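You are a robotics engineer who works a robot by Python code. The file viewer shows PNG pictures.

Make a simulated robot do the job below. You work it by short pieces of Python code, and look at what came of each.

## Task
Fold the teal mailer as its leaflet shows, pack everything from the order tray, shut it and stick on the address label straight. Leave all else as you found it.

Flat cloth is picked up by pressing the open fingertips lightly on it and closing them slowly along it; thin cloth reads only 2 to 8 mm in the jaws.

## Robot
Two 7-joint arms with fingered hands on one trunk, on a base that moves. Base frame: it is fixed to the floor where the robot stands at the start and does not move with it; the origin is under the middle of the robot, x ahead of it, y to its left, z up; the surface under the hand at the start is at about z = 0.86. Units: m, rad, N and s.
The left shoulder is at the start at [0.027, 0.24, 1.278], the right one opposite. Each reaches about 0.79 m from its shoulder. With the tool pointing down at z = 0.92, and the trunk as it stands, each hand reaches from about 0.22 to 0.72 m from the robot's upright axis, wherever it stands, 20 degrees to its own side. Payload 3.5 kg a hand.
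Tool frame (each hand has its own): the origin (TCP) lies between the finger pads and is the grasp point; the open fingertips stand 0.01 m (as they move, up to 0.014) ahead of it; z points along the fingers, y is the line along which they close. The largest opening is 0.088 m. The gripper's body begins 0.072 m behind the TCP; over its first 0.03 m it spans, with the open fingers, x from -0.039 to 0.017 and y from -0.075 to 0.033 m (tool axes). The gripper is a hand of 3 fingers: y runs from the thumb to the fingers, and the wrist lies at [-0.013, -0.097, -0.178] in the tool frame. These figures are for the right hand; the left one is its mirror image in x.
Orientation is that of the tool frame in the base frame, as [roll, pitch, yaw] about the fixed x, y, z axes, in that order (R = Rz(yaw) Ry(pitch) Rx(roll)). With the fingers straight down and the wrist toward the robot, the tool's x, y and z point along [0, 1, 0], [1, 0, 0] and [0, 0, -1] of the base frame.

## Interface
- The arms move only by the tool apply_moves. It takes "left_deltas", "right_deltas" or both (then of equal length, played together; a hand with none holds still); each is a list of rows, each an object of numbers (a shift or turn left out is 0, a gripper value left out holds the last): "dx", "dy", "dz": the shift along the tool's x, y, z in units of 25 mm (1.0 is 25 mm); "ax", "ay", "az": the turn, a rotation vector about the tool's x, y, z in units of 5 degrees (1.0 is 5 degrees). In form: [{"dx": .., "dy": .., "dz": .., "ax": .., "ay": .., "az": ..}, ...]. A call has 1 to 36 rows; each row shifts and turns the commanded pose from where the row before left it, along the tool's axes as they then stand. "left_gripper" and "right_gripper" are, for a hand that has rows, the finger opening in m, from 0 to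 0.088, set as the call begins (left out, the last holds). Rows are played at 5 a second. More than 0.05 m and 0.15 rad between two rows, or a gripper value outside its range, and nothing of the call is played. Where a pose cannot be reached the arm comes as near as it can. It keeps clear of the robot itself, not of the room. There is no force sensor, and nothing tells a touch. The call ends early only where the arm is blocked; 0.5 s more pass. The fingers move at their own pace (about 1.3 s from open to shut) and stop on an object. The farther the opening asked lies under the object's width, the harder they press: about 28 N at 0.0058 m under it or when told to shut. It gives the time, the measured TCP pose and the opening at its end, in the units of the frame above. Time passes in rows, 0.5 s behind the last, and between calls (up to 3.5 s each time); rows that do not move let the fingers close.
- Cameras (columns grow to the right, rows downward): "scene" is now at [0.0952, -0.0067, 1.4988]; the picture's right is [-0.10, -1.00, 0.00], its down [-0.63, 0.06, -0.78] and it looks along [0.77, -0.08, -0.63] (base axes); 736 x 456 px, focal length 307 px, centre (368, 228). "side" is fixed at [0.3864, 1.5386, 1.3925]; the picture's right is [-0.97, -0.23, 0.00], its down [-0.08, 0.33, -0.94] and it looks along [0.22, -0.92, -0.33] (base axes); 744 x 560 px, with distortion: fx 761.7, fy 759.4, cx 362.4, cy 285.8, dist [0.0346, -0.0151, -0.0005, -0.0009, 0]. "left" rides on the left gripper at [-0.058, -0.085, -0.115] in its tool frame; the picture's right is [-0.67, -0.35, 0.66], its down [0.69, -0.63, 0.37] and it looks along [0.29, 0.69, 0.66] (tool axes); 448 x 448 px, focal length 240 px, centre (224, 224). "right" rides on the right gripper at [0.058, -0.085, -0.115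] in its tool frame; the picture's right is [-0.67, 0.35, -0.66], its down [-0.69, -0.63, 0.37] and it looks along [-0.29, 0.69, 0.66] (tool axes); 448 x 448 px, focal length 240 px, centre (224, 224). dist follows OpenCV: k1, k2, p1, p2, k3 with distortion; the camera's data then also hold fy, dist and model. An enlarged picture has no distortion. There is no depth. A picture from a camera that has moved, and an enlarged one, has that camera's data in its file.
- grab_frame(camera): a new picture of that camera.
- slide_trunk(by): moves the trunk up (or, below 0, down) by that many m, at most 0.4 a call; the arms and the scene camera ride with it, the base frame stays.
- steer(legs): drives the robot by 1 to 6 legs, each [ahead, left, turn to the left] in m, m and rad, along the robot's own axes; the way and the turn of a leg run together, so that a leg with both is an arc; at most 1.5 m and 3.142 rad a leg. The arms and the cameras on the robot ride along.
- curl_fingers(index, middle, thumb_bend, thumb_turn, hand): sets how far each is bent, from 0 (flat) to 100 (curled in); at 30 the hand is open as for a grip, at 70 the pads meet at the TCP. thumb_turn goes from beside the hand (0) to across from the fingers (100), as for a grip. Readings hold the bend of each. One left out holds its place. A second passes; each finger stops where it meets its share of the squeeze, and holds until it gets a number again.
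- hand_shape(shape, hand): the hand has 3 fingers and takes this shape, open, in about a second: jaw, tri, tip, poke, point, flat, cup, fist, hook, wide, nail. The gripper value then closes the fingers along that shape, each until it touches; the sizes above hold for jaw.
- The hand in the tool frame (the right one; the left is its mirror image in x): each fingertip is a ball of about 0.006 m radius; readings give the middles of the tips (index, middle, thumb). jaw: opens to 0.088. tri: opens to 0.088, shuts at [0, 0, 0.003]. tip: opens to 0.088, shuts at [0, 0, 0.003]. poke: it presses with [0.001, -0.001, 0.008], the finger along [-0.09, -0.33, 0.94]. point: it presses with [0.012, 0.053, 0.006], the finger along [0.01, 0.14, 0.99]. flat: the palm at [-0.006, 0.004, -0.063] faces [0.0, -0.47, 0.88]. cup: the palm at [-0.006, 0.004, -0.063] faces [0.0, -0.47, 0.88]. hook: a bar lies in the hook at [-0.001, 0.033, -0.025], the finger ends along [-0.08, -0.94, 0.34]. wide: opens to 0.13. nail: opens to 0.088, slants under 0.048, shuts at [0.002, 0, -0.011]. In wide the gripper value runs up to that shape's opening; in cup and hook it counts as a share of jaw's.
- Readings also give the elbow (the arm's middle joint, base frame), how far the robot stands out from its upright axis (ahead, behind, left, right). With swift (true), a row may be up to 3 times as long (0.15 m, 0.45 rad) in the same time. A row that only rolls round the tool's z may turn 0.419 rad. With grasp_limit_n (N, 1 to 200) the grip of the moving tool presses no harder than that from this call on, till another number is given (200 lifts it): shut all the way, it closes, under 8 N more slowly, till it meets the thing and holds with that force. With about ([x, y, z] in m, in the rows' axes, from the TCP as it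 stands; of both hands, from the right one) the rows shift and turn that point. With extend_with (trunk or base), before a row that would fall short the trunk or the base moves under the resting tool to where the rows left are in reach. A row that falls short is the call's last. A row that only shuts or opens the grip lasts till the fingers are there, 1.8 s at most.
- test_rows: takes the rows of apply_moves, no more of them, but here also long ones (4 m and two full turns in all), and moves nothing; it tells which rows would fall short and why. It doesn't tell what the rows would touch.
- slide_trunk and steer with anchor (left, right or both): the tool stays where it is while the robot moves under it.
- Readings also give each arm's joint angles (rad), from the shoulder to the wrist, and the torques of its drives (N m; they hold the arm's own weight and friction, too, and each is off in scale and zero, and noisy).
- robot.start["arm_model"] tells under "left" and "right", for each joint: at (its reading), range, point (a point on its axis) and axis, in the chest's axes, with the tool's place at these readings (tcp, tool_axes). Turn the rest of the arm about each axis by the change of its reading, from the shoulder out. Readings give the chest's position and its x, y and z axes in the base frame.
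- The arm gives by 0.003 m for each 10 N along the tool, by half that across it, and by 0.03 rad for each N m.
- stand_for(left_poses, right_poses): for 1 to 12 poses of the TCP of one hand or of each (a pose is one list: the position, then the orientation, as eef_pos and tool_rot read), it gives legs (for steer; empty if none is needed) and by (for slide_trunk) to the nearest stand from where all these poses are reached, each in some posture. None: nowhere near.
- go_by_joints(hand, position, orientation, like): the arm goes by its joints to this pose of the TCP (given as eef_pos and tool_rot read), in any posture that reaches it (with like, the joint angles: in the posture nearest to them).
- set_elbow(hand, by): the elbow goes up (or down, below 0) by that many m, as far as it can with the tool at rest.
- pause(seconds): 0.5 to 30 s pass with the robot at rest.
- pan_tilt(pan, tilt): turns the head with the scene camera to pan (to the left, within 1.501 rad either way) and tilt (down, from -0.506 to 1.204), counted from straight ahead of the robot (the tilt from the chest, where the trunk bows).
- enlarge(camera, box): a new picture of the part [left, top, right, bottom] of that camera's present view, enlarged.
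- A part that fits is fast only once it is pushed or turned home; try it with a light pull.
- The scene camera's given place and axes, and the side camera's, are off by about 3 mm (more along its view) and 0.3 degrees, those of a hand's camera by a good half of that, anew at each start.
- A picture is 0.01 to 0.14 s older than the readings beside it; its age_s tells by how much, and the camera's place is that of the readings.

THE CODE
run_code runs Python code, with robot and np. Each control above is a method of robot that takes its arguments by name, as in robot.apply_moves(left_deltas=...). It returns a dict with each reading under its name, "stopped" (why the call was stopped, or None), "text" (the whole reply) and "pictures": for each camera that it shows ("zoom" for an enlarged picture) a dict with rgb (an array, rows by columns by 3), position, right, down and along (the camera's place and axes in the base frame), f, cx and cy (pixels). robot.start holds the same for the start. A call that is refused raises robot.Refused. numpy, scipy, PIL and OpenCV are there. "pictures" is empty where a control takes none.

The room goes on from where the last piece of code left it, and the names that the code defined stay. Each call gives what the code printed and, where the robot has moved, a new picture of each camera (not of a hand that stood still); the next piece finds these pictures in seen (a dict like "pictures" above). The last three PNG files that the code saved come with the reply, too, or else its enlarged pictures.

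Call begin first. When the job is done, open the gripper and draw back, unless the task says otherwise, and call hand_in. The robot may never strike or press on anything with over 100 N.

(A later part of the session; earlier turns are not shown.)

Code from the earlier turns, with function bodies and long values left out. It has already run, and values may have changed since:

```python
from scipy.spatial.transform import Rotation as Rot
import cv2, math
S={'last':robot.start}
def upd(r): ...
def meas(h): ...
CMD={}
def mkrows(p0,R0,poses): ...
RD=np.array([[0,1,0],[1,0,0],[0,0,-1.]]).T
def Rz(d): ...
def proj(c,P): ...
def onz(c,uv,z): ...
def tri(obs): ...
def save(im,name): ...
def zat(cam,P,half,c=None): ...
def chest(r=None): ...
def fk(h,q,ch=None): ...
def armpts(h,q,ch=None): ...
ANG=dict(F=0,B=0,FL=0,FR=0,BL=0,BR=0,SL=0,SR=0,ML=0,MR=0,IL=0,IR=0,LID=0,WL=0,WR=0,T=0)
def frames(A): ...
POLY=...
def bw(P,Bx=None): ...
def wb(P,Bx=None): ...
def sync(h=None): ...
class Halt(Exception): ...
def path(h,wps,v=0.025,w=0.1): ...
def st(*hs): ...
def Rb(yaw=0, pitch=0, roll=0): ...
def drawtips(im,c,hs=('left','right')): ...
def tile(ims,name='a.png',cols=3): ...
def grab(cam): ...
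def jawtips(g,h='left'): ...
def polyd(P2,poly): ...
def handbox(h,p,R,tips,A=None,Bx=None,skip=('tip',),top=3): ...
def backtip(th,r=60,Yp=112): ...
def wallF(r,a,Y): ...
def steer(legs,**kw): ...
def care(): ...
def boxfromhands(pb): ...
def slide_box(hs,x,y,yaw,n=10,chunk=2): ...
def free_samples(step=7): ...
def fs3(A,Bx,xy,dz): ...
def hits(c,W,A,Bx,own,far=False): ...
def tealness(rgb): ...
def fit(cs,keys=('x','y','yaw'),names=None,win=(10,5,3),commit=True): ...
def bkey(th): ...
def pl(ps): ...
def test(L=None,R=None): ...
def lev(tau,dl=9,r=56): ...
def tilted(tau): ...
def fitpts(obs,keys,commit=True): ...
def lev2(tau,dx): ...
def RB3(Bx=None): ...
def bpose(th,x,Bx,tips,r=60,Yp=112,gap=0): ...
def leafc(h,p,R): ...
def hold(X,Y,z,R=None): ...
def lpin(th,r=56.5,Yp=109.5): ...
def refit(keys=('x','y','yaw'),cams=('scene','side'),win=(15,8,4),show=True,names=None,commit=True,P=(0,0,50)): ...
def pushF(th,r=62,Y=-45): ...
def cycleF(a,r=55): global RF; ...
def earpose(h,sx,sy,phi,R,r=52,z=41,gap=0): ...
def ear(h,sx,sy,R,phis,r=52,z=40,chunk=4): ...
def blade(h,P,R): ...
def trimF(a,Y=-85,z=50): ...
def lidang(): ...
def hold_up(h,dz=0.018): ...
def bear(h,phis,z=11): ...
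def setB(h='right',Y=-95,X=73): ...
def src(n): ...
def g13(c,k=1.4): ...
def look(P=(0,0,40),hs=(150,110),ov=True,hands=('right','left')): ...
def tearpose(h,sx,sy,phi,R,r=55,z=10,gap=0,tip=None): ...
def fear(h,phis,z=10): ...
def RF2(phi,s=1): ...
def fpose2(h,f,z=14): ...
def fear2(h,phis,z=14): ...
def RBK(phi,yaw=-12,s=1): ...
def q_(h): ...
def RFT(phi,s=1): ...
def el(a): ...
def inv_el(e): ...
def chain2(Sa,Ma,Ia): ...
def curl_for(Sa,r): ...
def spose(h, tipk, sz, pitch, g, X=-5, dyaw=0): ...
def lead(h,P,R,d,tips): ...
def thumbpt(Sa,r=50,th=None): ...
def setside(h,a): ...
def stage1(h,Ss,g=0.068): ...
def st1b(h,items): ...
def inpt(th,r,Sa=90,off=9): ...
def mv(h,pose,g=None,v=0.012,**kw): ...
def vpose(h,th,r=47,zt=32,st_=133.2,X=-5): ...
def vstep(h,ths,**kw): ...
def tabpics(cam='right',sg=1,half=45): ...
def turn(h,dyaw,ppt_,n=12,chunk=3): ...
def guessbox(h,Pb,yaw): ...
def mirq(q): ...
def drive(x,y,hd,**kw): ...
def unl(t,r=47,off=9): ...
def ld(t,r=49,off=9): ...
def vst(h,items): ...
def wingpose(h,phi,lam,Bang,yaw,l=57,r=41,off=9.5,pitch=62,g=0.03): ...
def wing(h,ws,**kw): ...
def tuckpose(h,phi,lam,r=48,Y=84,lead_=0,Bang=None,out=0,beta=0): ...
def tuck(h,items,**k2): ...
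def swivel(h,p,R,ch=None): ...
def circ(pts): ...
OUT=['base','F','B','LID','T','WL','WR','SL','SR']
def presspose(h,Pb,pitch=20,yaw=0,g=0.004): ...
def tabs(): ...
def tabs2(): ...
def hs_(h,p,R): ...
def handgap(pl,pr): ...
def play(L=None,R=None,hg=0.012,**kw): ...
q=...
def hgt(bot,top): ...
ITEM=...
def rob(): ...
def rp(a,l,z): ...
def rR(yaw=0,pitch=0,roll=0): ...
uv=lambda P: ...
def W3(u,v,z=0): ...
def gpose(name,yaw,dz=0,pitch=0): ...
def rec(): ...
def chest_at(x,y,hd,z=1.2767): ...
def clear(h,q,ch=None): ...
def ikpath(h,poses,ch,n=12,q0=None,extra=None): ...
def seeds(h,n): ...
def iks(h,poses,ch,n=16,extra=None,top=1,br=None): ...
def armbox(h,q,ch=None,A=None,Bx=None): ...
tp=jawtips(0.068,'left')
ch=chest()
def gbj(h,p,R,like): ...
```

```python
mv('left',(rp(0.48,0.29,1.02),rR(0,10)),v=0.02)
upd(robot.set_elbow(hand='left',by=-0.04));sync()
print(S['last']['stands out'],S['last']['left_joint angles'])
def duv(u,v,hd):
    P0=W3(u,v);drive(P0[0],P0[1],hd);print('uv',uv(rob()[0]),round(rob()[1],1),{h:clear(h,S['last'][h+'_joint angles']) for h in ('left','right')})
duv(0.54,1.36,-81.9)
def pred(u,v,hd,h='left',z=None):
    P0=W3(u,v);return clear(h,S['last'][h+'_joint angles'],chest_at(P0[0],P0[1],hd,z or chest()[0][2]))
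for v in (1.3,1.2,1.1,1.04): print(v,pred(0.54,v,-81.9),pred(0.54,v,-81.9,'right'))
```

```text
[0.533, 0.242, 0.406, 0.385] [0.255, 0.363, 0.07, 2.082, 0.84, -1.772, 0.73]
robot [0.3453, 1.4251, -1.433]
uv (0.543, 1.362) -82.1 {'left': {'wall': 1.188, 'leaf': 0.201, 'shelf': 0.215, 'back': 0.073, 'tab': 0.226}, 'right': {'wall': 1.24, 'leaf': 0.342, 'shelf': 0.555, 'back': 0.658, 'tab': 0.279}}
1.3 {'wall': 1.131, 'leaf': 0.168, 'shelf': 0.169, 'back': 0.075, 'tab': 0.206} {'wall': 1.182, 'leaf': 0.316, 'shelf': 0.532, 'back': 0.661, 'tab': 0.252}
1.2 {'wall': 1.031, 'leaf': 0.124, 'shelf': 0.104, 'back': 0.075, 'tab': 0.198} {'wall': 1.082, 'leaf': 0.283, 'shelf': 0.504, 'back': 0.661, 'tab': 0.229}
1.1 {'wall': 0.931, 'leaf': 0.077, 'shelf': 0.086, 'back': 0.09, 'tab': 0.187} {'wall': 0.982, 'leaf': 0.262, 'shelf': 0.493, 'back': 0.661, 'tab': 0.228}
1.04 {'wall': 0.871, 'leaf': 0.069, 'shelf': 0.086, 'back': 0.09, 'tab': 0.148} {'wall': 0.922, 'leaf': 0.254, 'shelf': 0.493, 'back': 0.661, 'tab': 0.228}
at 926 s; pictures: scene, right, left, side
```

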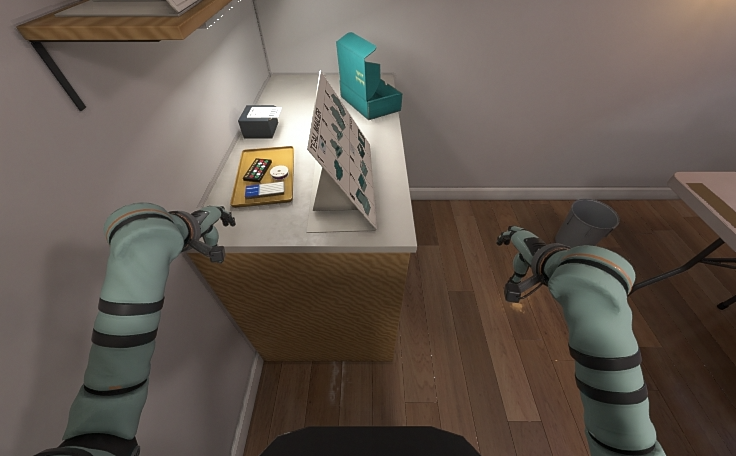

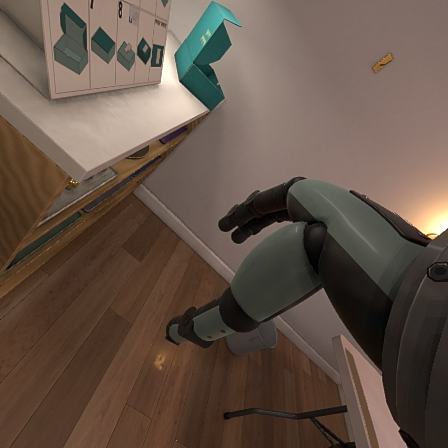

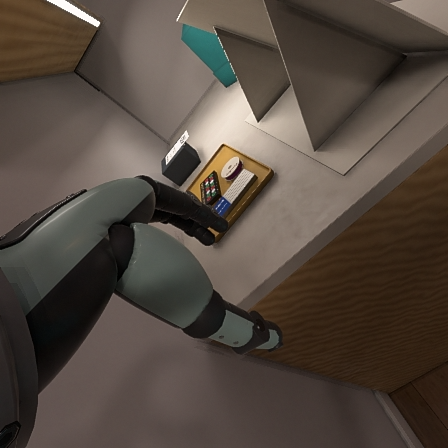

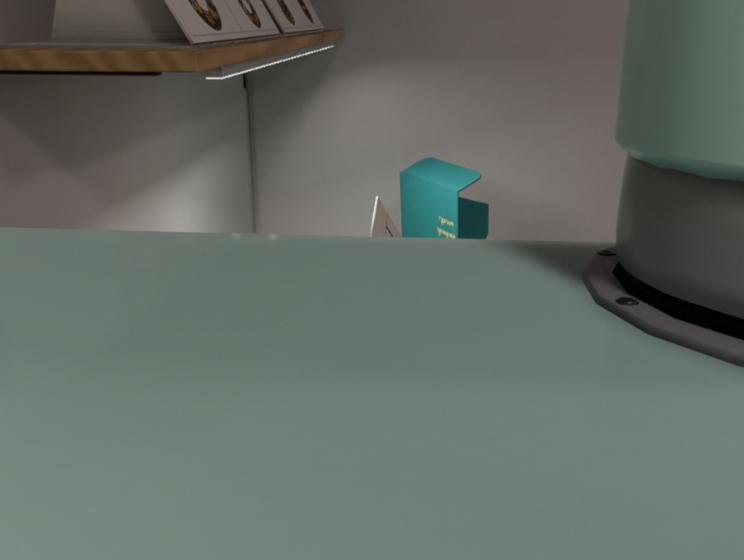

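```python
duv(0.54,1.045,rob()[1])
def itempts(nm,z0=0.8635):
    it=ITEM[nm];Rm=Rz(it['yaw']);c=np.r_[it['c'],it.get('z',z0)]
    if nm=='spool': a=np.linspace(0,2*np.pi,25);Q=np.c_[np.cos(a),np.sin(a),0*a]*it['W']/2
    else: Q=np.array([[1,1,0],[1,-1,0],[-1,-1,0],[-1,1,0],[1,1,0]])*[it['L']/2,it['W']/2,0]
    return c+Q@Rm.T,c+Q@Rm.T+[0,0,it['H']]
def drawitems(c,names=None,gain=1.0,tips=True):
    im=np.clip(c['rgb']*gain,0,255).astype(np.uint8).copy()
    for nm in names or ITEM:
        b,t=itempts(nm)
        cv2.polylines(im,[(proj(c,t)*16).astype(np.int32)],False,(0,255,0),1,cv2.LINE_AA,4)
        cv2.polylines(im,[(proj(c,b)*16).astype(np.int32)],False,(0,160,255),1,cv2.LINE_AA,4)
    if tips: drawtips(im,c)
    return im
upd(robot.pan_tilt(pan=0.45,tilt=0.85))
zs=zat('scene',np.array([0.79,0.61,0.87]),62);zl=zat('left',np.array([0.79,0.61,0.87]),130)
tile([drawitems(zs),drawitems(zl)],cols=2)
```

```text
robot [0.3895, 1.1037, -1.443]
uv (0.541, 1.038) -82.7 {'left': {'wall': 0.869, 'leaf': 0.067, 'shelf': 0.087, 'back': 0.091, 'tab': 0.146}, 'right': {'wall': 0.924, 'leaf': 0.256, 'shelf': 0.495, 'back': 0.66, 'tab': 0.229}}
at 930 s; pictures: scene, right, left, side, a.png
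```

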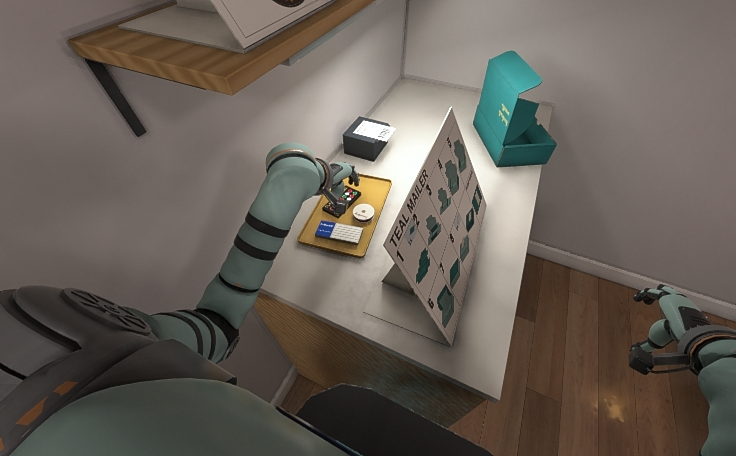

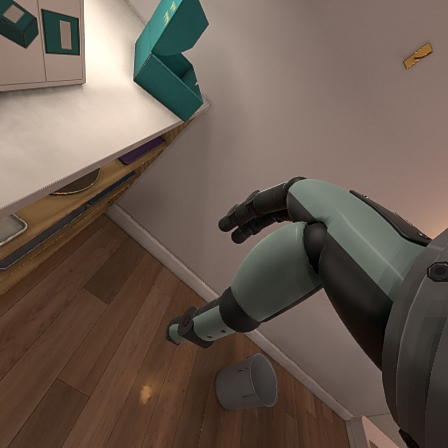

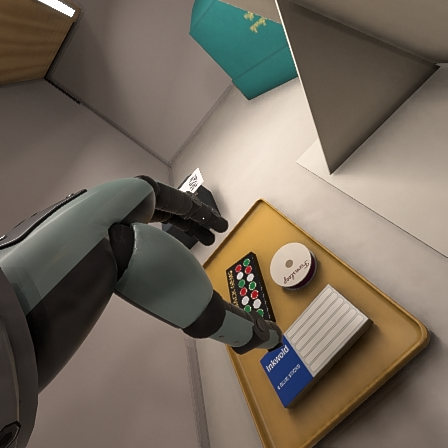

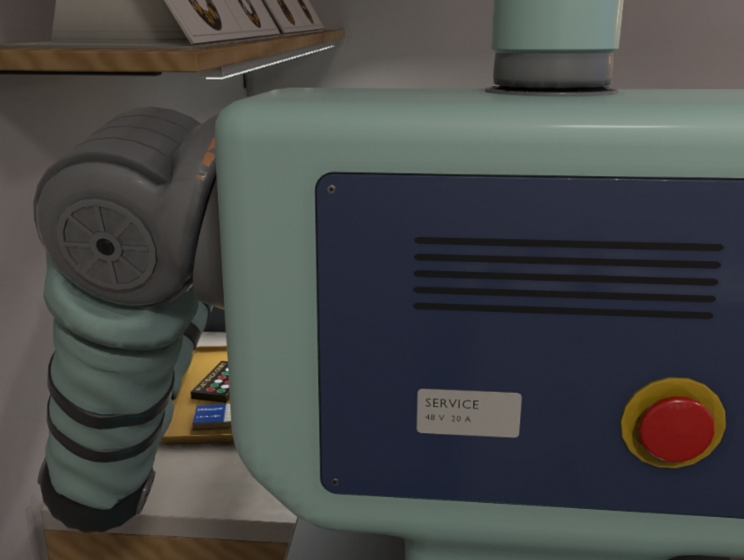

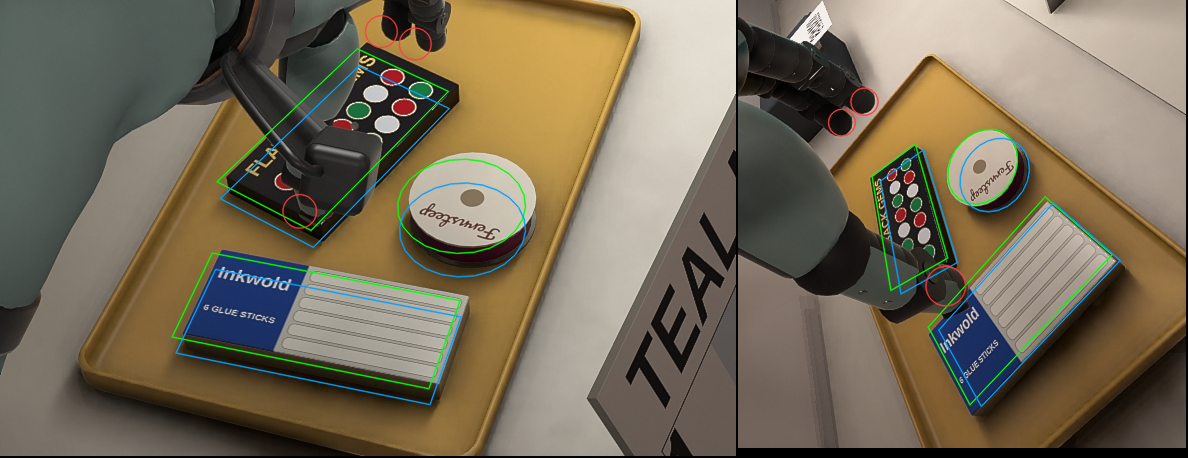

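```python
upd(robot.slide_trunk(by=-0.05));sync()
print(clear('left',S['last']['left_joint angles']),meas('left')[0])
S['margin']=0.02
V=[]
V.append(grab('left'))
P=path('left',[(np.array([0.80,0.69,0.94]),Rz(-72)@RD)],v=0.015);test(L=P);play(L=P,chunk=3)
V.append(grab('left'));print(clear('left',S['last']['left_joint angles']),S['last']['left_joint angles'])
zs=zat('scene',np.array([0.79,0.61,0.87]),62);S['zs']=zs
zl=zat('left',np.array([0.79,0.61,0.87]),150);V.append(zl)
save(cv2.resize(zl['rgb'],None,fx=2,fy=2,interpolation=cv2.INTER_CUBIC),'b.png');save(cv2.resize(V[0]['rgb'],None,fx=2,fy=2,interpolation=cv2.INTER_CUBIC),'a.png')
```

```text
{'wall': 0.868, 'leaf': 0.061, 'shelf': 0.135, 'back': 0.063, 'tab': 0.113} [0.7372 0.6729 0.969 ]
every row is in reach
{'wall': 0.871, 'leaf': 0.108, 'shelf': 0.143, 'back': 0.051, 'tab': 0.114} [0.271, 0.517, 0.113, 1.983, 0.979, -1.913, 0.937]
at 933 s; pictures: scene, right, left, side, b.png, a.png
```

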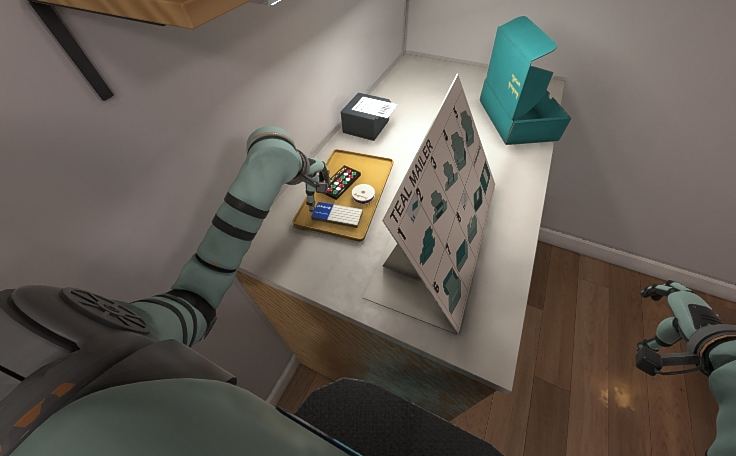

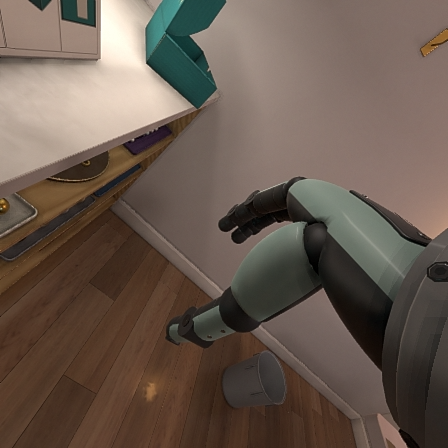

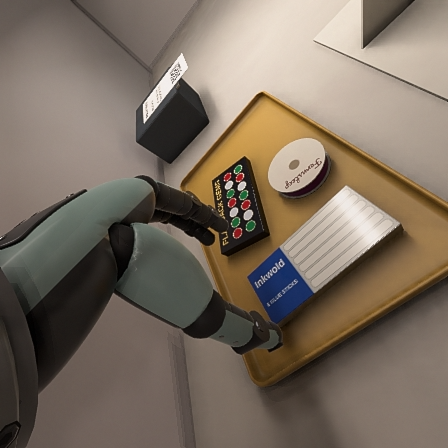

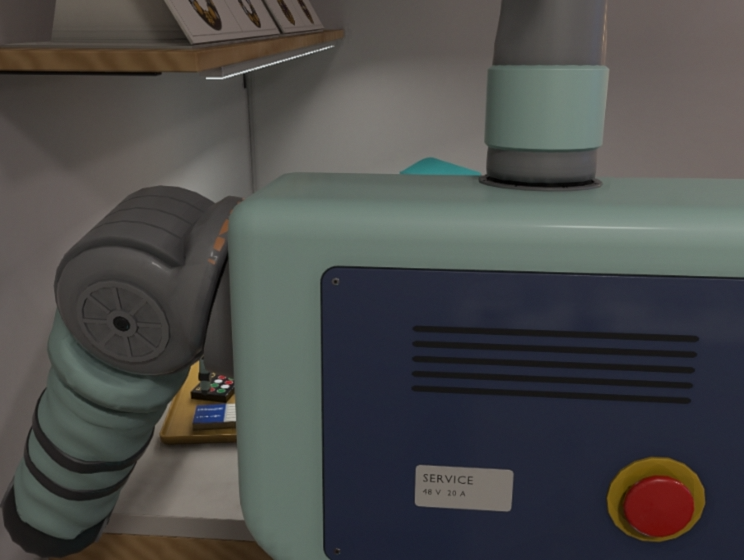

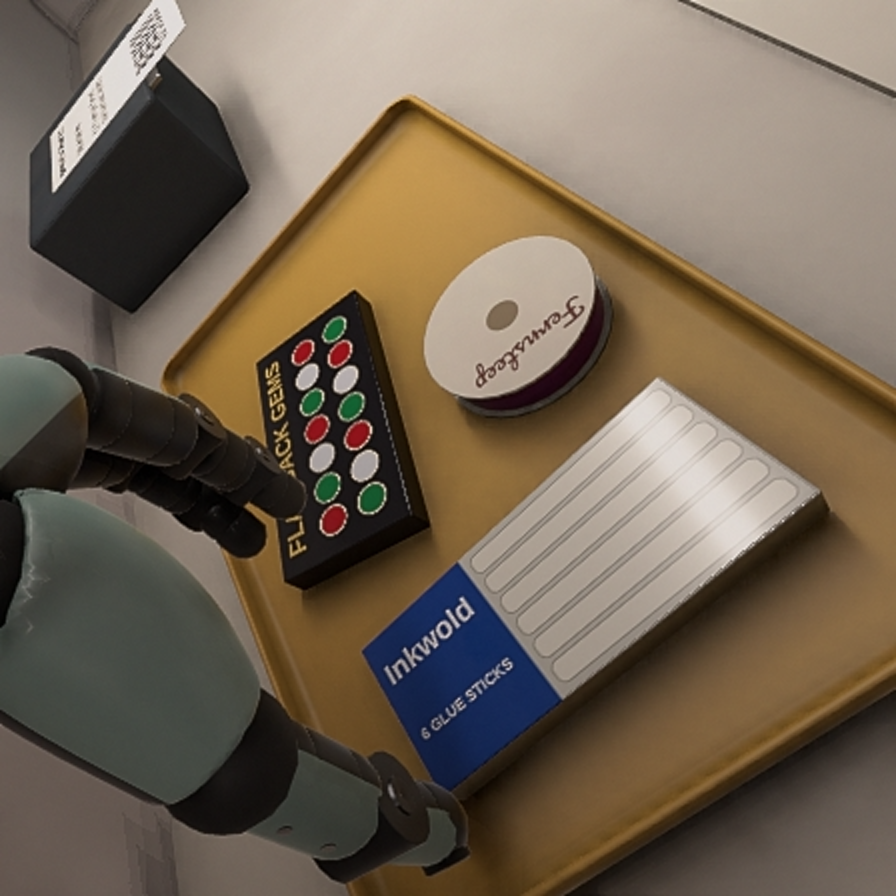

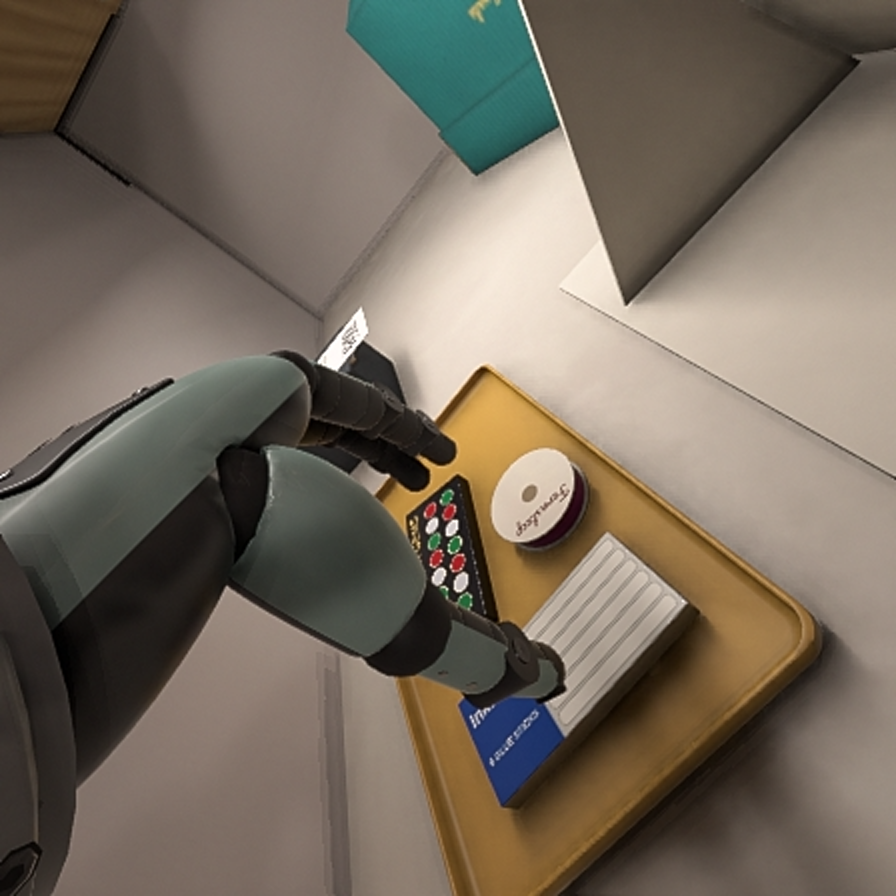

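```python
a,b=V[0],V[2];h2=lambda p:(np.array(p)+0.5)/2-0.5
ct=S['ztray']
for nm,pa,pb,ps in [('glue far R',(608,533),(659,378),(561,310)),('glue near R',(692,604),(822,490),(559,385)),('glue far L',(459,704),(362,650),(204,326)),('spool c',(529,493),(502,315),(521,227)),('gem BR',(462,475),(356,291),(454,149)),('glue nearR bot',(700,613),(830,511),(560,416))]:
    P,e=tri([(a,h2(pa)),(b,h2(pb))]);P2,e2=tri([(a,h2(pa)),(b,h2(pb)),(ct,ps)]);print(nm,P.round(4),e,'| with side',P2.round(4),e2,'| onz',onz(b,h2(pb),0.875).round(4),onz(ct,ps,0.875).round(4))
print(S['last']['left_fingertips'])
```

```text
glue far R [0.7255 0.63   0.878 ] [0.0005, 0.0005] | with side [0.7257 0.629  0.8765] [0.0006, 0.0005, 0.0001] | onz [0.7255 0.6274 0.875 ] [0.7265 0.6265 0.875 ]
glue near R [0.7089 0.6754 0.8747] [0.0008, 0.0008] | with side [0.709  0.6764 0.8768] [0.0009, 0.0009, 0.0005] | onz [0.7088 0.6746 0.875 ] [0.7107 0.6735 0.875 ]
glue far L [0.8391 0.6632 0.8714] [0.0004, 0.0004] | with side [0.8353 0.6655 0.8761] [0.0005, 0.0007, 0.0004] | onz [0.8368 0.6645 0.875 ] [0.8358 0.6639 0.875 ]
spool c [0.7549 0.5827 0.8824] [0.0004, 0.0004] | with side [0.7562 0.58   0.8794] [0.0001, 0.001, 0.0009] | onz [0.7564 0.5749 0.875 ] [0.7599 0.5728 0.875 ]
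gem BR [0.8078 0.5125 0.8692] [0.0016, 0.0016] | with side [0.8052 0.5184 0.8741] [0.002, 0.0015, 0.0005] | onz [0.8057 0.5173 0.875 ] [0.8051 0.5194 0.875 ]
glue nearR bot [0.7095 0.6774 0.8681] [0.0003, 0.0003] | with side [0.7096 0.6766 0.866 ] [0.0004, 0.0004, 0.0001] | onz [0.7098 0.6798 0.875 ] [0.704  0.6916 0.875 ]
[[-0.0049, 0.0412, 0.004], [0.0093, 0.0412, 0.003], [0.0, -0.0417, 0.0034]]
at 933 s; pictures: none, as the robot has not moved
```

```python
ITEM['glue'].update(c=np.array([0.7725,0.6700]),yaw=18.3,z=0.865);ITEM['spool'].update(c=np.array([0.7560,0.5810]),z=0.865,H=0.015);ITEM['gem'].update(z=0.8645,c=np.array([0.833,0.5740]))
def fix(h,p,R=None,tol=0.0007,n=2,mask=(1,1,1)):
    for k in range(n):
        pm,Rm=meas(h);e=(np.array(p)-pm)*np.array(mask);pc,Rc=CMD[h]
        rv=Rot.from_matrix(R@Rm.T).as_rotvec() if R is not None else np.zeros(3)
        if np.linalg.norm(e)<tol and np.linalg.norm(rv)<0.006: break
        assert np.linalg.norm(e)<0.012,e
        play(**{'L' if h=='left' else 'R':[(pc+e,Rot.from_rotvec(rv).as_matrix()@Rc)]})
def wtips(h):
    p,R=meas(h);return (p+np.array(S['last'][h+'_fingertips'])@R.T)
it=ITEM['glue'];Rg=Rz(it['yaw']-90)@RD;pg=np.r_[it['c'],0.8757]
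pg=pg-Rg@np.array([0.001,0,0])
mv('left',(pg+[0,0,0.035],Rg),g=0.068,v=0.012,chunk=3);fix('left',pg+[0,0,0.035],Rg)
p,R=CMD['left'];mv('left',(p-[0,0,0.027],R),v=0.008);fix('left',pg+[0,0,0.008],Rg)
print(wtips('left').round(4),clear('left',S['last']['left_joint angles']))
tile([drawitems(zat('scene',pg,45)),drawitems(zat('left',pg,130))],cols=2)
```

```text
[[0.7805 0.6303 0.8789]
 [0.793  0.6344 0.8794]
 [0.7594 0.7088 0.8805]] {'wall': 0.856, 'leaf': 0.072, 'shelf': 0.187, 'back': 0.069, 'tab': 0.062}
at 938 s; pictures: scene, left, side, a.png
```

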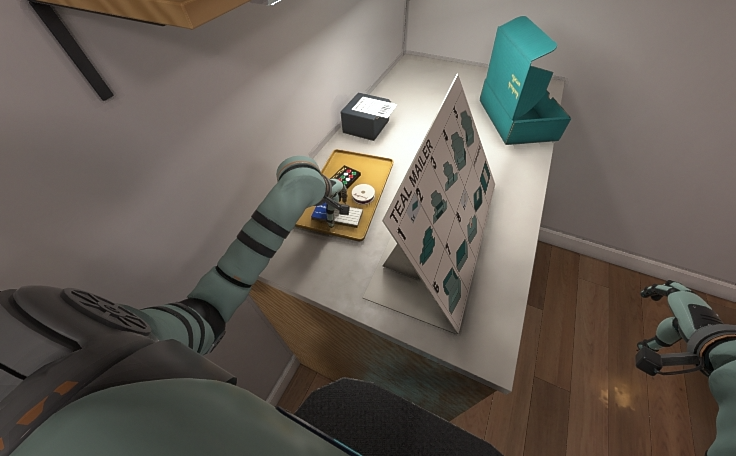

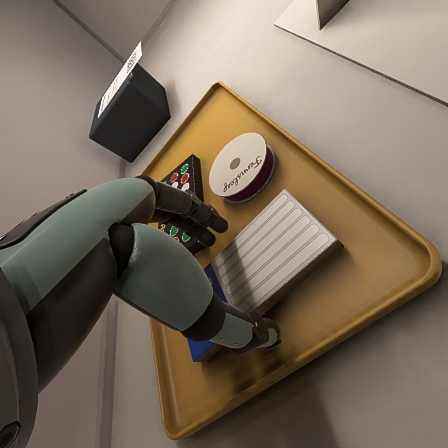

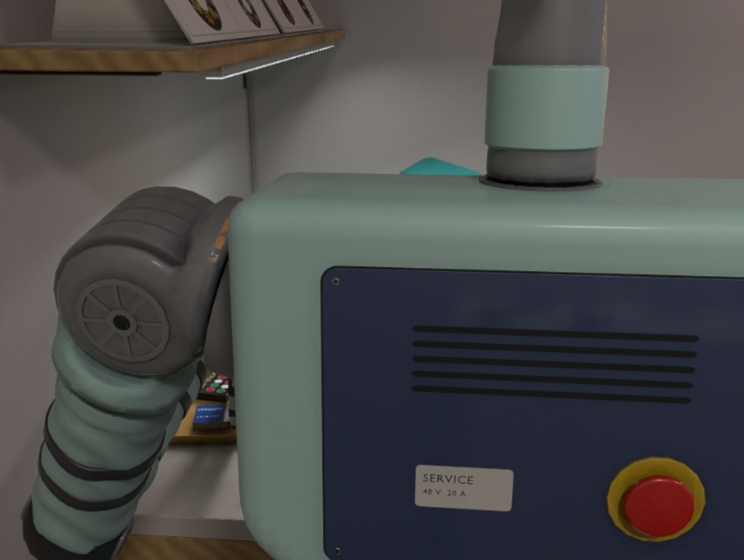

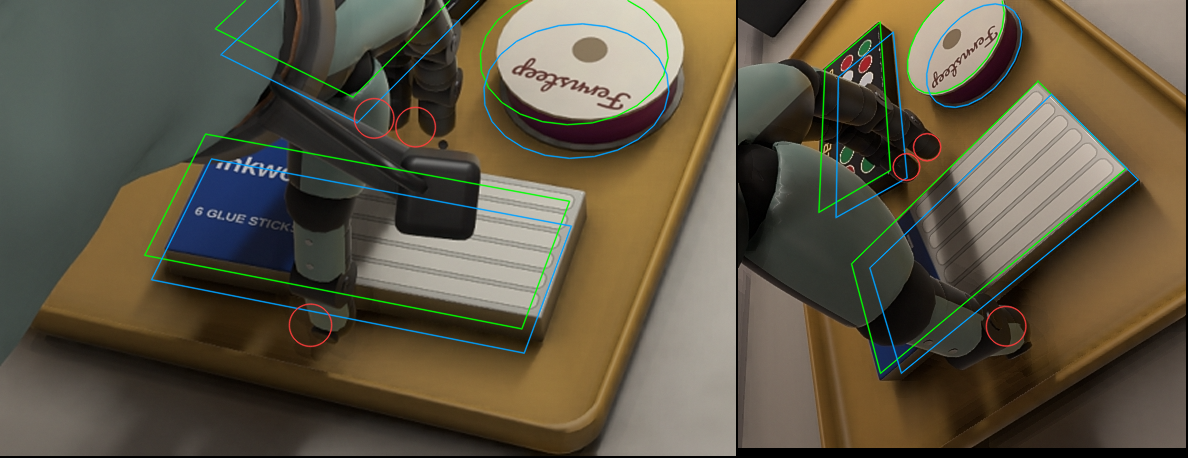

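```python
p,R=CMD['left'];mv('left',(p-[0,0,0.0085],R),v=0.005)
print(meas('left')[0]-pg,wtips('left').round(4))
def grip(h,g,lim):
    k='L' if h=='left' else 'R';play(**{k:[CMD[h]]*2,'g'+k.lower():g},grasp_limit_n=lim)
grip('left',0.03,10)
print(S['last']['left_width'],wtips('left').round(4))
p,R=CMD['left'];mv('left',(p+[0,0,0.04],R),v=0.008)
print(S['last']['left_width'],wtips('left').round(4))
tile([zat('scene',pg,45)['rgb'],zat('left',meas('left')[0],130)['rgb']],cols=2)
```

```text
[ 0.0004  0.     -0.0015] [[0.7807 0.6301 0.871 ]
 [0.7933 0.6341 0.8715]
 [0.7598 0.7086 0.8725]]
0.0447 [[0.7758 0.641  0.8707]
 [0.7904 0.6442 0.8705]
 [0.7627 0.6961 0.8724]]
0.0442 [[0.7755 0.6407 0.9105]
 [0.7898 0.6449 0.91  ]
 [0.7624 0.6958 0.9122]]
at 942 s; pictures: scene, left, side, a.png
```

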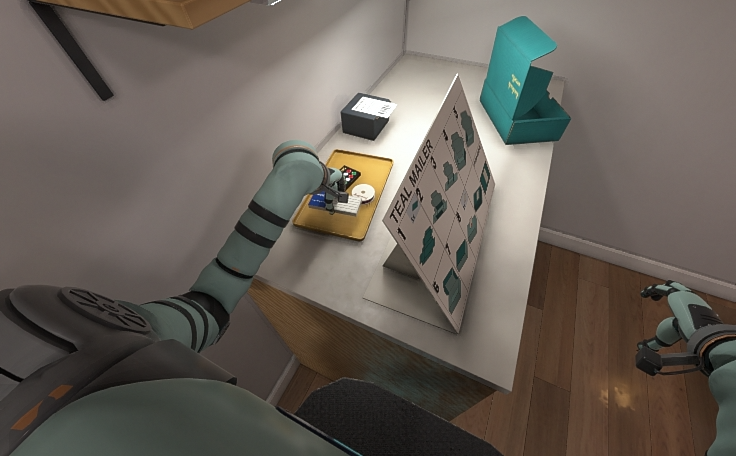

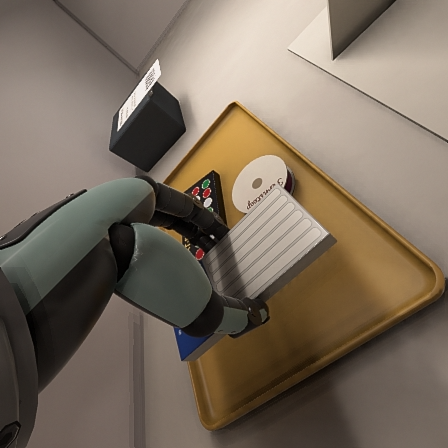

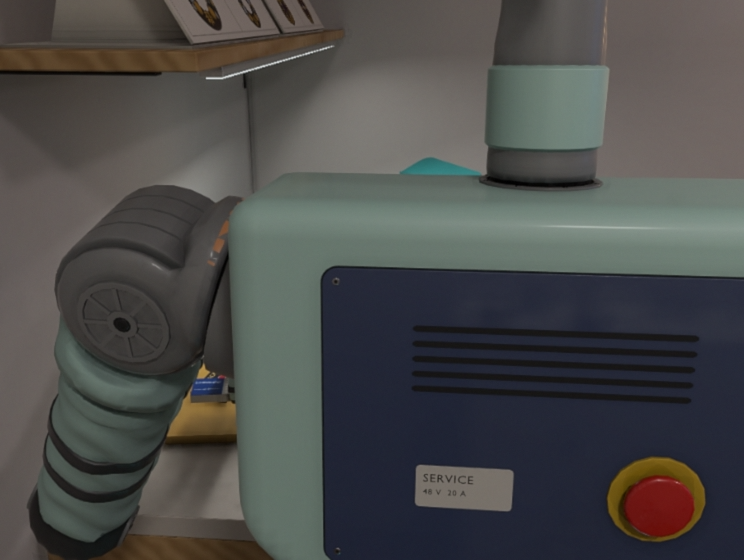

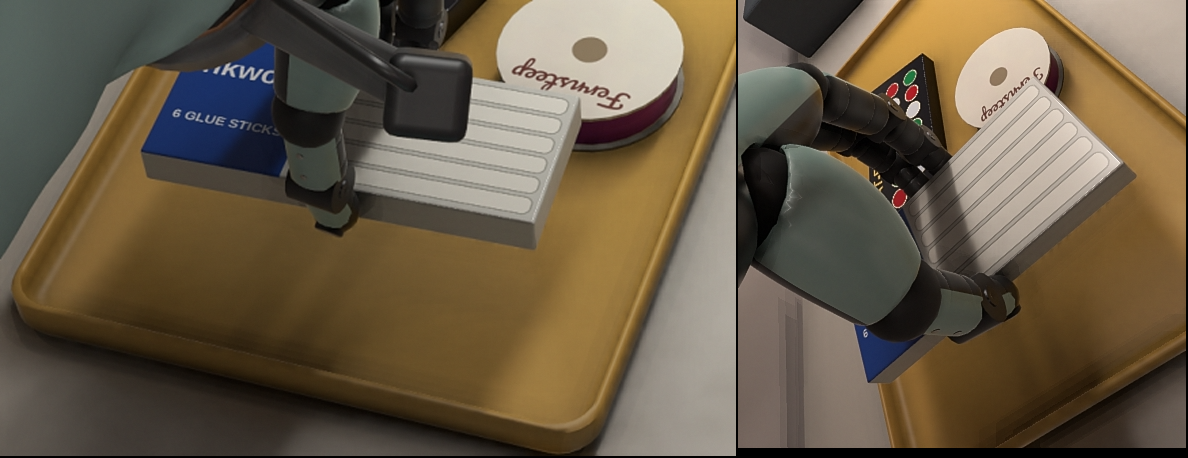

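```python
def lane_out():
    P=path('left',[(rp(0.48,0.29,0.955),rR(0,0))],v=0.012);play(L=P,chunk=3)
    upd(robot.slide_trunk(by=float(1.28-chest()[0][2])));sync()
    print(clear('left',S['last']['left_joint angles']),S['last']['left_width'],meas('left')[0],S['last']['stands out'])
    duv(0.54,1.38,rob()[1])
def to_front():
    duv(0.05,1.38,0)
    duv(-0.14,1.30,0)
    duv(-0.14,0.13,0)
    print(S['last']['left_width'])
p,R=CMD['left'];mv('left',(p+[0,0,0.03],R),v=0.01)
lane_out();to_front()
upd(robot.pan_tilt(pan=0.0,tilt=0.85))
refit(('x','y','yaw'),names=OUT,P=(0,0,90),win=(20,10,4));st()
```

```text
{'wall': 0.854, 'leaf': 0.069, 'shelf': 0.077, 'back': 0.024, 'tab': 0.172} 0.0443 [0.7398 0.6636 1.0074] [0.544, 0.255, 0.486, 0.375]
robot [0.3346, 1.4451, -1.435]
uv (0.535, 1.384) -82.2 {'left': {'wall': 1.196, 'leaf': 0.207, 'shelf': 0.196, 'back': 0.014, 'tab': 0.217}, 'right': {'wall': 1.265, 'leaf': 0.362, 'shelf': 0.571, 'back': 0.664, 'tab': 0.298}}
robot [-0.1373, 1.3733, -0.008]
uv (0.058, 1.379) -0.5 {'left': {'wall': 1.878, 'leaf': 0.82, 'shelf': 0.83, 'back': 0.386, 'tab': 0.788}, 'right': {'wall': 1.35, 'leaf': 0.346, 'shelf': 0.489, 'back': 0.533, 'tab': 0.327}}
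robot [-0.32, 1.2721, -0.011]
uv (-0.138, 1.304) -0.6 {'left': {'wall': 1.8, 'leaf': 0.796, 'shelf': 0.852, 'back': 0.585, 'tab': 0.725}, 'right': {'wall': 1.272, 'leaf': 0.388, 'shelf': 0.609, 'back': 0.746, 'tab': 0.323}}
robot [-0.1541, 0.1439, -0.001]
uv (-0.132, 0.164) -0.1 {'left': {'wall': 0.664, 'leaf': 0.168, 'shelf': 0.453, 'back': 0.594, 'tab': 0.19}, 'right': {'wall': 0.135, 'leaf': 0.544, 'shelf': 0.572, 'back': 0.739, 'tab': 0.258}}
0.0437
fit {'x': 0.5353, 'y': 0.0379, 'yaw': 39.0} med res mm 0.53 {'base': 2, 'F': 23, 'B': 1, 'LID': 6, 'T': 56, 'SL': 21, 'WL': 19, 'SR': 8, 'WR': 25}
left box [ 88.8 434.1 144.6] m-cmd [ 0.6 -1.1  0.2] rot [ 0.1 -0.   0. ] w 0.0437 [49.0, 49.0, 51.0, 100.0] tips [[107.7, 412.0, 141.4], [116.9, 423.2, 140.5], [66.5, 451.4, 142.6]] wall 0.664 leaf 0.167
right box [-304.2   41.5  152.3] m-cmd [-0.3 -1.9  0.6] rot [0. 0. 0.] w 0.0693 [39.0, 38.0, 39.0, 98.0] tips [[-269.6, 19.9, 160.3], [-278.5, 9.2, 160.0], [-334.7, 67.1, 139.6]] wall 0.135 leaf 0.543
at 964 s; pictures: scene, right, left, side, a.png
```

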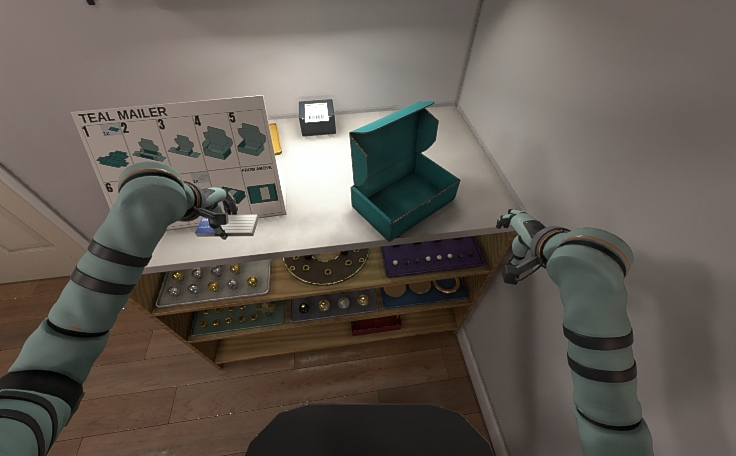

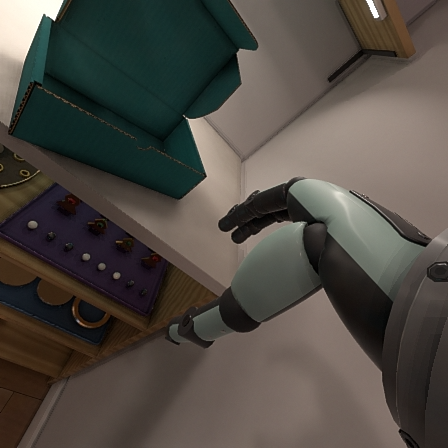

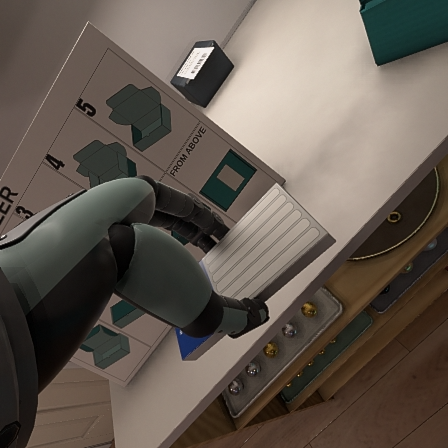

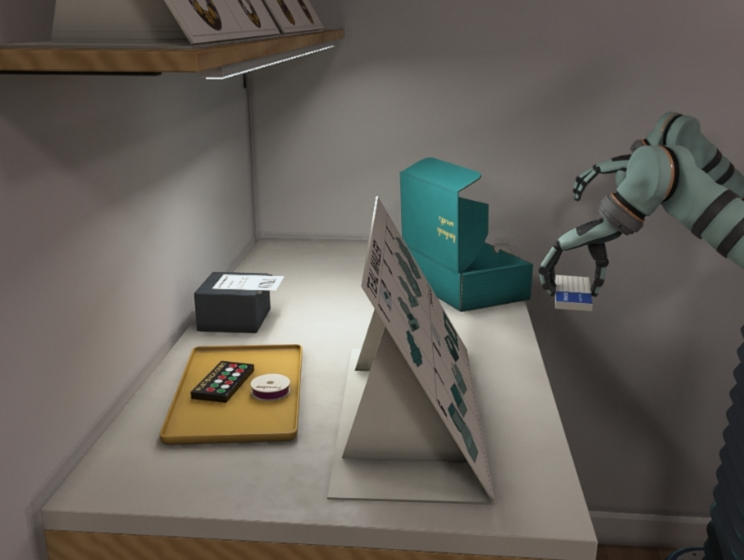

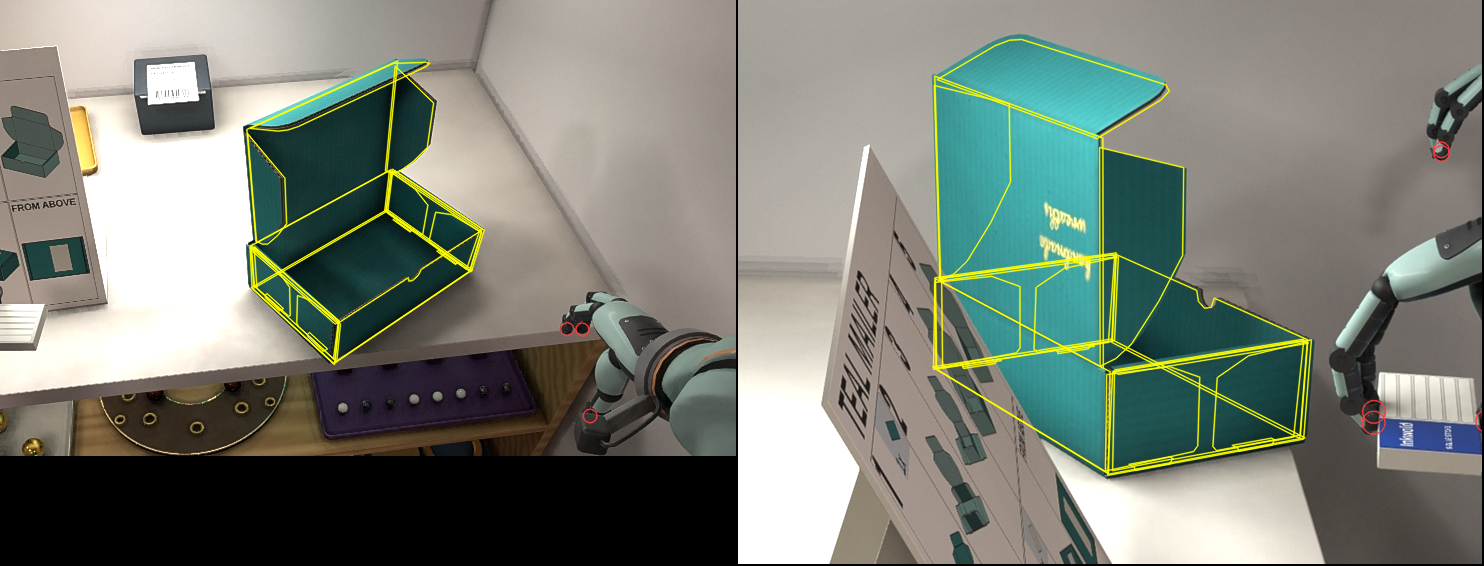

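```python
P=path('right',[(rp(0.36,-0.27,0.88),rR(0,10)),(rp(0.24,-0.29,0.74),rR(0,0))],v=0.025);test(R=P);play(R=P)
print(S['last']['stands out'],S['last']['right_joint angles'],S['last']['right_elbow'])
mv('left',(rp(0.46,0.13,1.0),rR(0,0)),v=0.015)
duv(0.05,0.11,0);print(S['last']['stands out'])
def itembox(p,R,L,W,zb=-0.0105):
    Q=np.array([[sx*L/2,sy*W/2,0.0105] for sx in (1,-1) for sy in (1,-1)]);return wb(p+Q@R.T).round(0).tolist()
dy=-25
Wp=[(bw((-55,70,118)),Rb(-35)),(bw((-25,0,112)),Rb(dy)),(bw((0,-30,100)),Rb(dy)),(bw((0,-30,25)),Rb(dy))]
P=path('left',Wp,v=0.012);test(L=P)
for w in Wp: print(handbox('left',*w,S['last']['left_fingertips']),itembox(*w,0.115,0.05))
print(wb(CMD['left'][0]))
```

```text
every row is in reach
[0.543, 0.248, 0.485, 0.382] [-0.508, 0.326, -0.175, 1.862, 0.323, -0.752, 0.368] [-0.2759, -0.1846, 1.0242]
robot [0.0295, 0.1125, -0.004]
uv (0.045, 0.107) -0.2 {'left': {'wall': 0.455, 'leaf': 0.13, 'shelf': 0.345, 'back': 0.456, 'tab': 0.162}, 'right': {'wall': 0.087, 'leaf': 0.548, 'shelf': 0.715, 'back': 0.733, 'tab': 0.136}}
[0.521, 0.254, 0.385, 0.383]
every row is in reach
[('F:tdist', 48), ('ML:tdist', 55), ('IL:tdist', 55)] [[-2.0, 103.0, 108.0], [-42.0, 131.0, 108.0], [-68.0, 9.0, 108.0], [-108.0, 37.0, 108.0]]
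[('F:tdist', 47), ('LID:fing', 54), ('F:thumb', 55)] [[22.0, 42.0, 102.0], [-23.0, 63.0, 102.0], [-27.0, -63.0, 102.0], [-72.0, -42.0, 102.0]]
[('LID:fing', 28), ('LID:fdist', 37), ('B:fdist', 48)] [[47.0, 12.0, 90.0], [2.0, 33.0, 90.0], [-2.0, -93.0, 90.0], [-47.0, -72.0, 90.0]]
[('base:fdist', 24), ('B:fing', 24), ('LID:fing', 26)] [[47.0, 12.0, 15.0], [2.0, 33.0, 15.0], [-2.0, -93.0, 15.0], [-47.0, -72.0, 15.0]]
[ 99.6698 185.4361 136.    ]
at 976 s; pictures: scene, right, left, side
```

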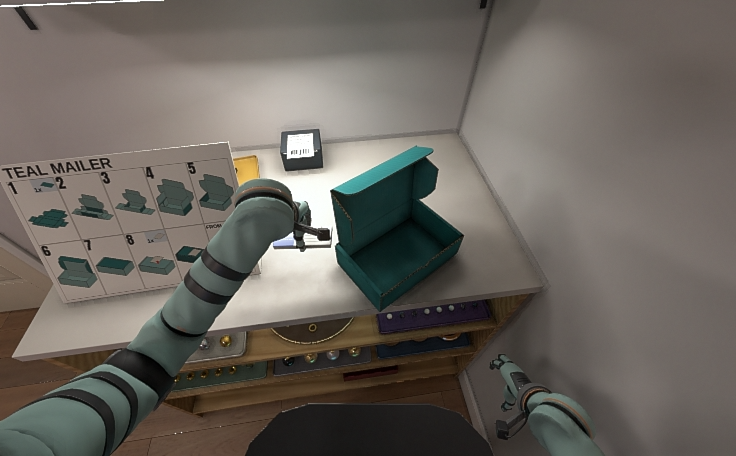

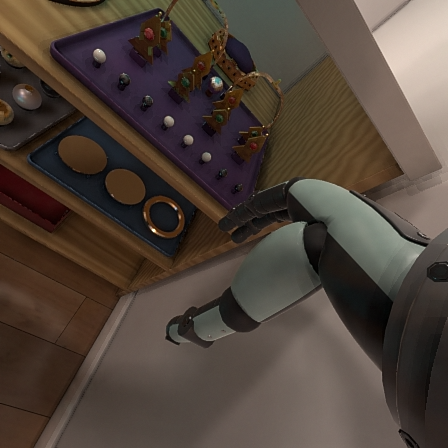

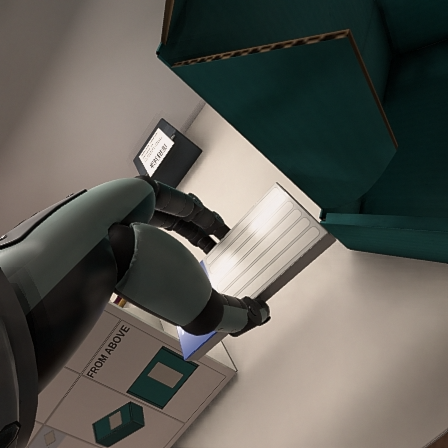

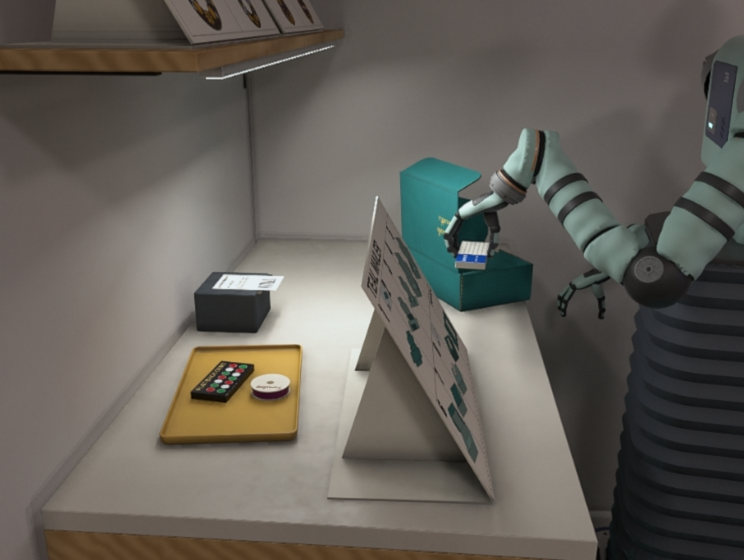

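```python
def itemclear(p,R,L,W,H=0.012,zb=0.0105):
    Q=np.array([[x,y,z] for x in np.linspace(-L/2,L/2,7) for y in np.linspace(-W/2,W/2,3) for z in (zb,zb-H)]);Pb=wb(p+Q@R.T);Fr=frames(ANG);out={}
    for n in ('LID','T','WL','WR','F','B','IL','IR','SL'):
        M=np.linalg.inv(Fr[n]);q=Pb@M[:3,:3].T+M[:3,3];out[n]=(np.hypot(polyd(q[:,:2],POLY[n]),q[:,2]+1.5)-1.5).min()
    k=min(out,key=out.get);return k,int(out[k])
Wp=[(bw((20,205,118)),Rb(-39)),(bw((-50,170,112)),Rb(-39)),(bw((-50,70,112)),Rb(-35)),(bw((-25,0,108)),Rb(dy)),(bw((0,-30,95)),Rb(dy)),(bw((0,-30,25)),Rb(dy))]
P=path('left',Wp,v=0.012);test(L=P)
m=[(itemclear(*w,0.12,0.05),handbox('left',*w,S['last']['left_fingertips'],top=1)[0]) for w in P];print(min(m,key=lambda a:a[0][1]),min(m,key=lambda a:a[1][1]))
assert min(a[0][1] for a in m)>12 and min(a[1][1] for a in m)>12
for i in range(0,len(P),4):
    play(L=P[i:i+4]);q=S['last']['left_joint angles']
    if armbox('left',q)<0.008: print('arm near',armbox('left',q));break
print(q,armbox('left',q));st('left');look((0,-30,30),ov=False,hands=('left',))
```

```text
Traceback (most recent call last):
  File "code193", line 7, in <module>
    P=path('left',Wp,v=0.012);test(L=P)
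                              ~~~~^^^^^
  File "code46", line 9, in test
    t=robot.test_rows(**a)['text'];print('\n'.join(l for l in t.split('\n') if 'fingertips' not in l))
      ~~~~~~~~~~~~~~~^^^^^
Refused: the rows must be a list of 1 to 36 entries
at 976 s; pictures: none, as the robot has not moved
```

```python
def test(L=None,R=None):
    for h,P in (('left',L),('right',R)):
        if not P: continue
        k=int(np.ceil(len(P)/35));Q=P[::-1][::k][::-1]
        t=robot.test_rows(**{h+'_deltas':mkrows(*CMD[h],Q)})['text'];print(h,'\n'.join(l for l in t.split('\n') if 'fingertips' not in l))
test(L=P)
m=[(itemclear(*w,0.12,0.05),handbox('left',*w,S['last']['left_fingertips'],top=1)[0]) for w in P];print(min(m,key=lambda a:a[0][1]),min(m,key=lambda a:a[1][1]))
assert min(a[0][1] for a in m)>12 and min(a[1][1] for a in m)>12
def playbox(h,P,n=4):
    for i in range(0,len(P),n):
        play(**{'L' if h=='left' else 'R':P[i:i+n]});q=S['last'][h+'_joint angles']
        if armbox(h,q)<0.008: raise Halt('arm near box %.3f'%armbox(h,q))
    print(q,round(armbox(h,q),3))
playbox('left',P);st('left');look((0,-30,30),ov=False,hands=('left',))
```

```text
left every row is in reach
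(('WL', 12), ('WL:fing', 45)) (('SL', 29), ('WL:fing', 19))
Traceback (most recent call last):
  File "code194", line 8, in <module>
    assert min(a[0][1] for a in m)>12 and min(a[1][1] for a in m)>12
           ^^^^^^^^^^^^^^^^^^^^^^^^^^^^^^^^^^^^^^^^^^^^^^^^^^^^^^^^^
AssertionError
at 976 s; pictures: scene, side
```

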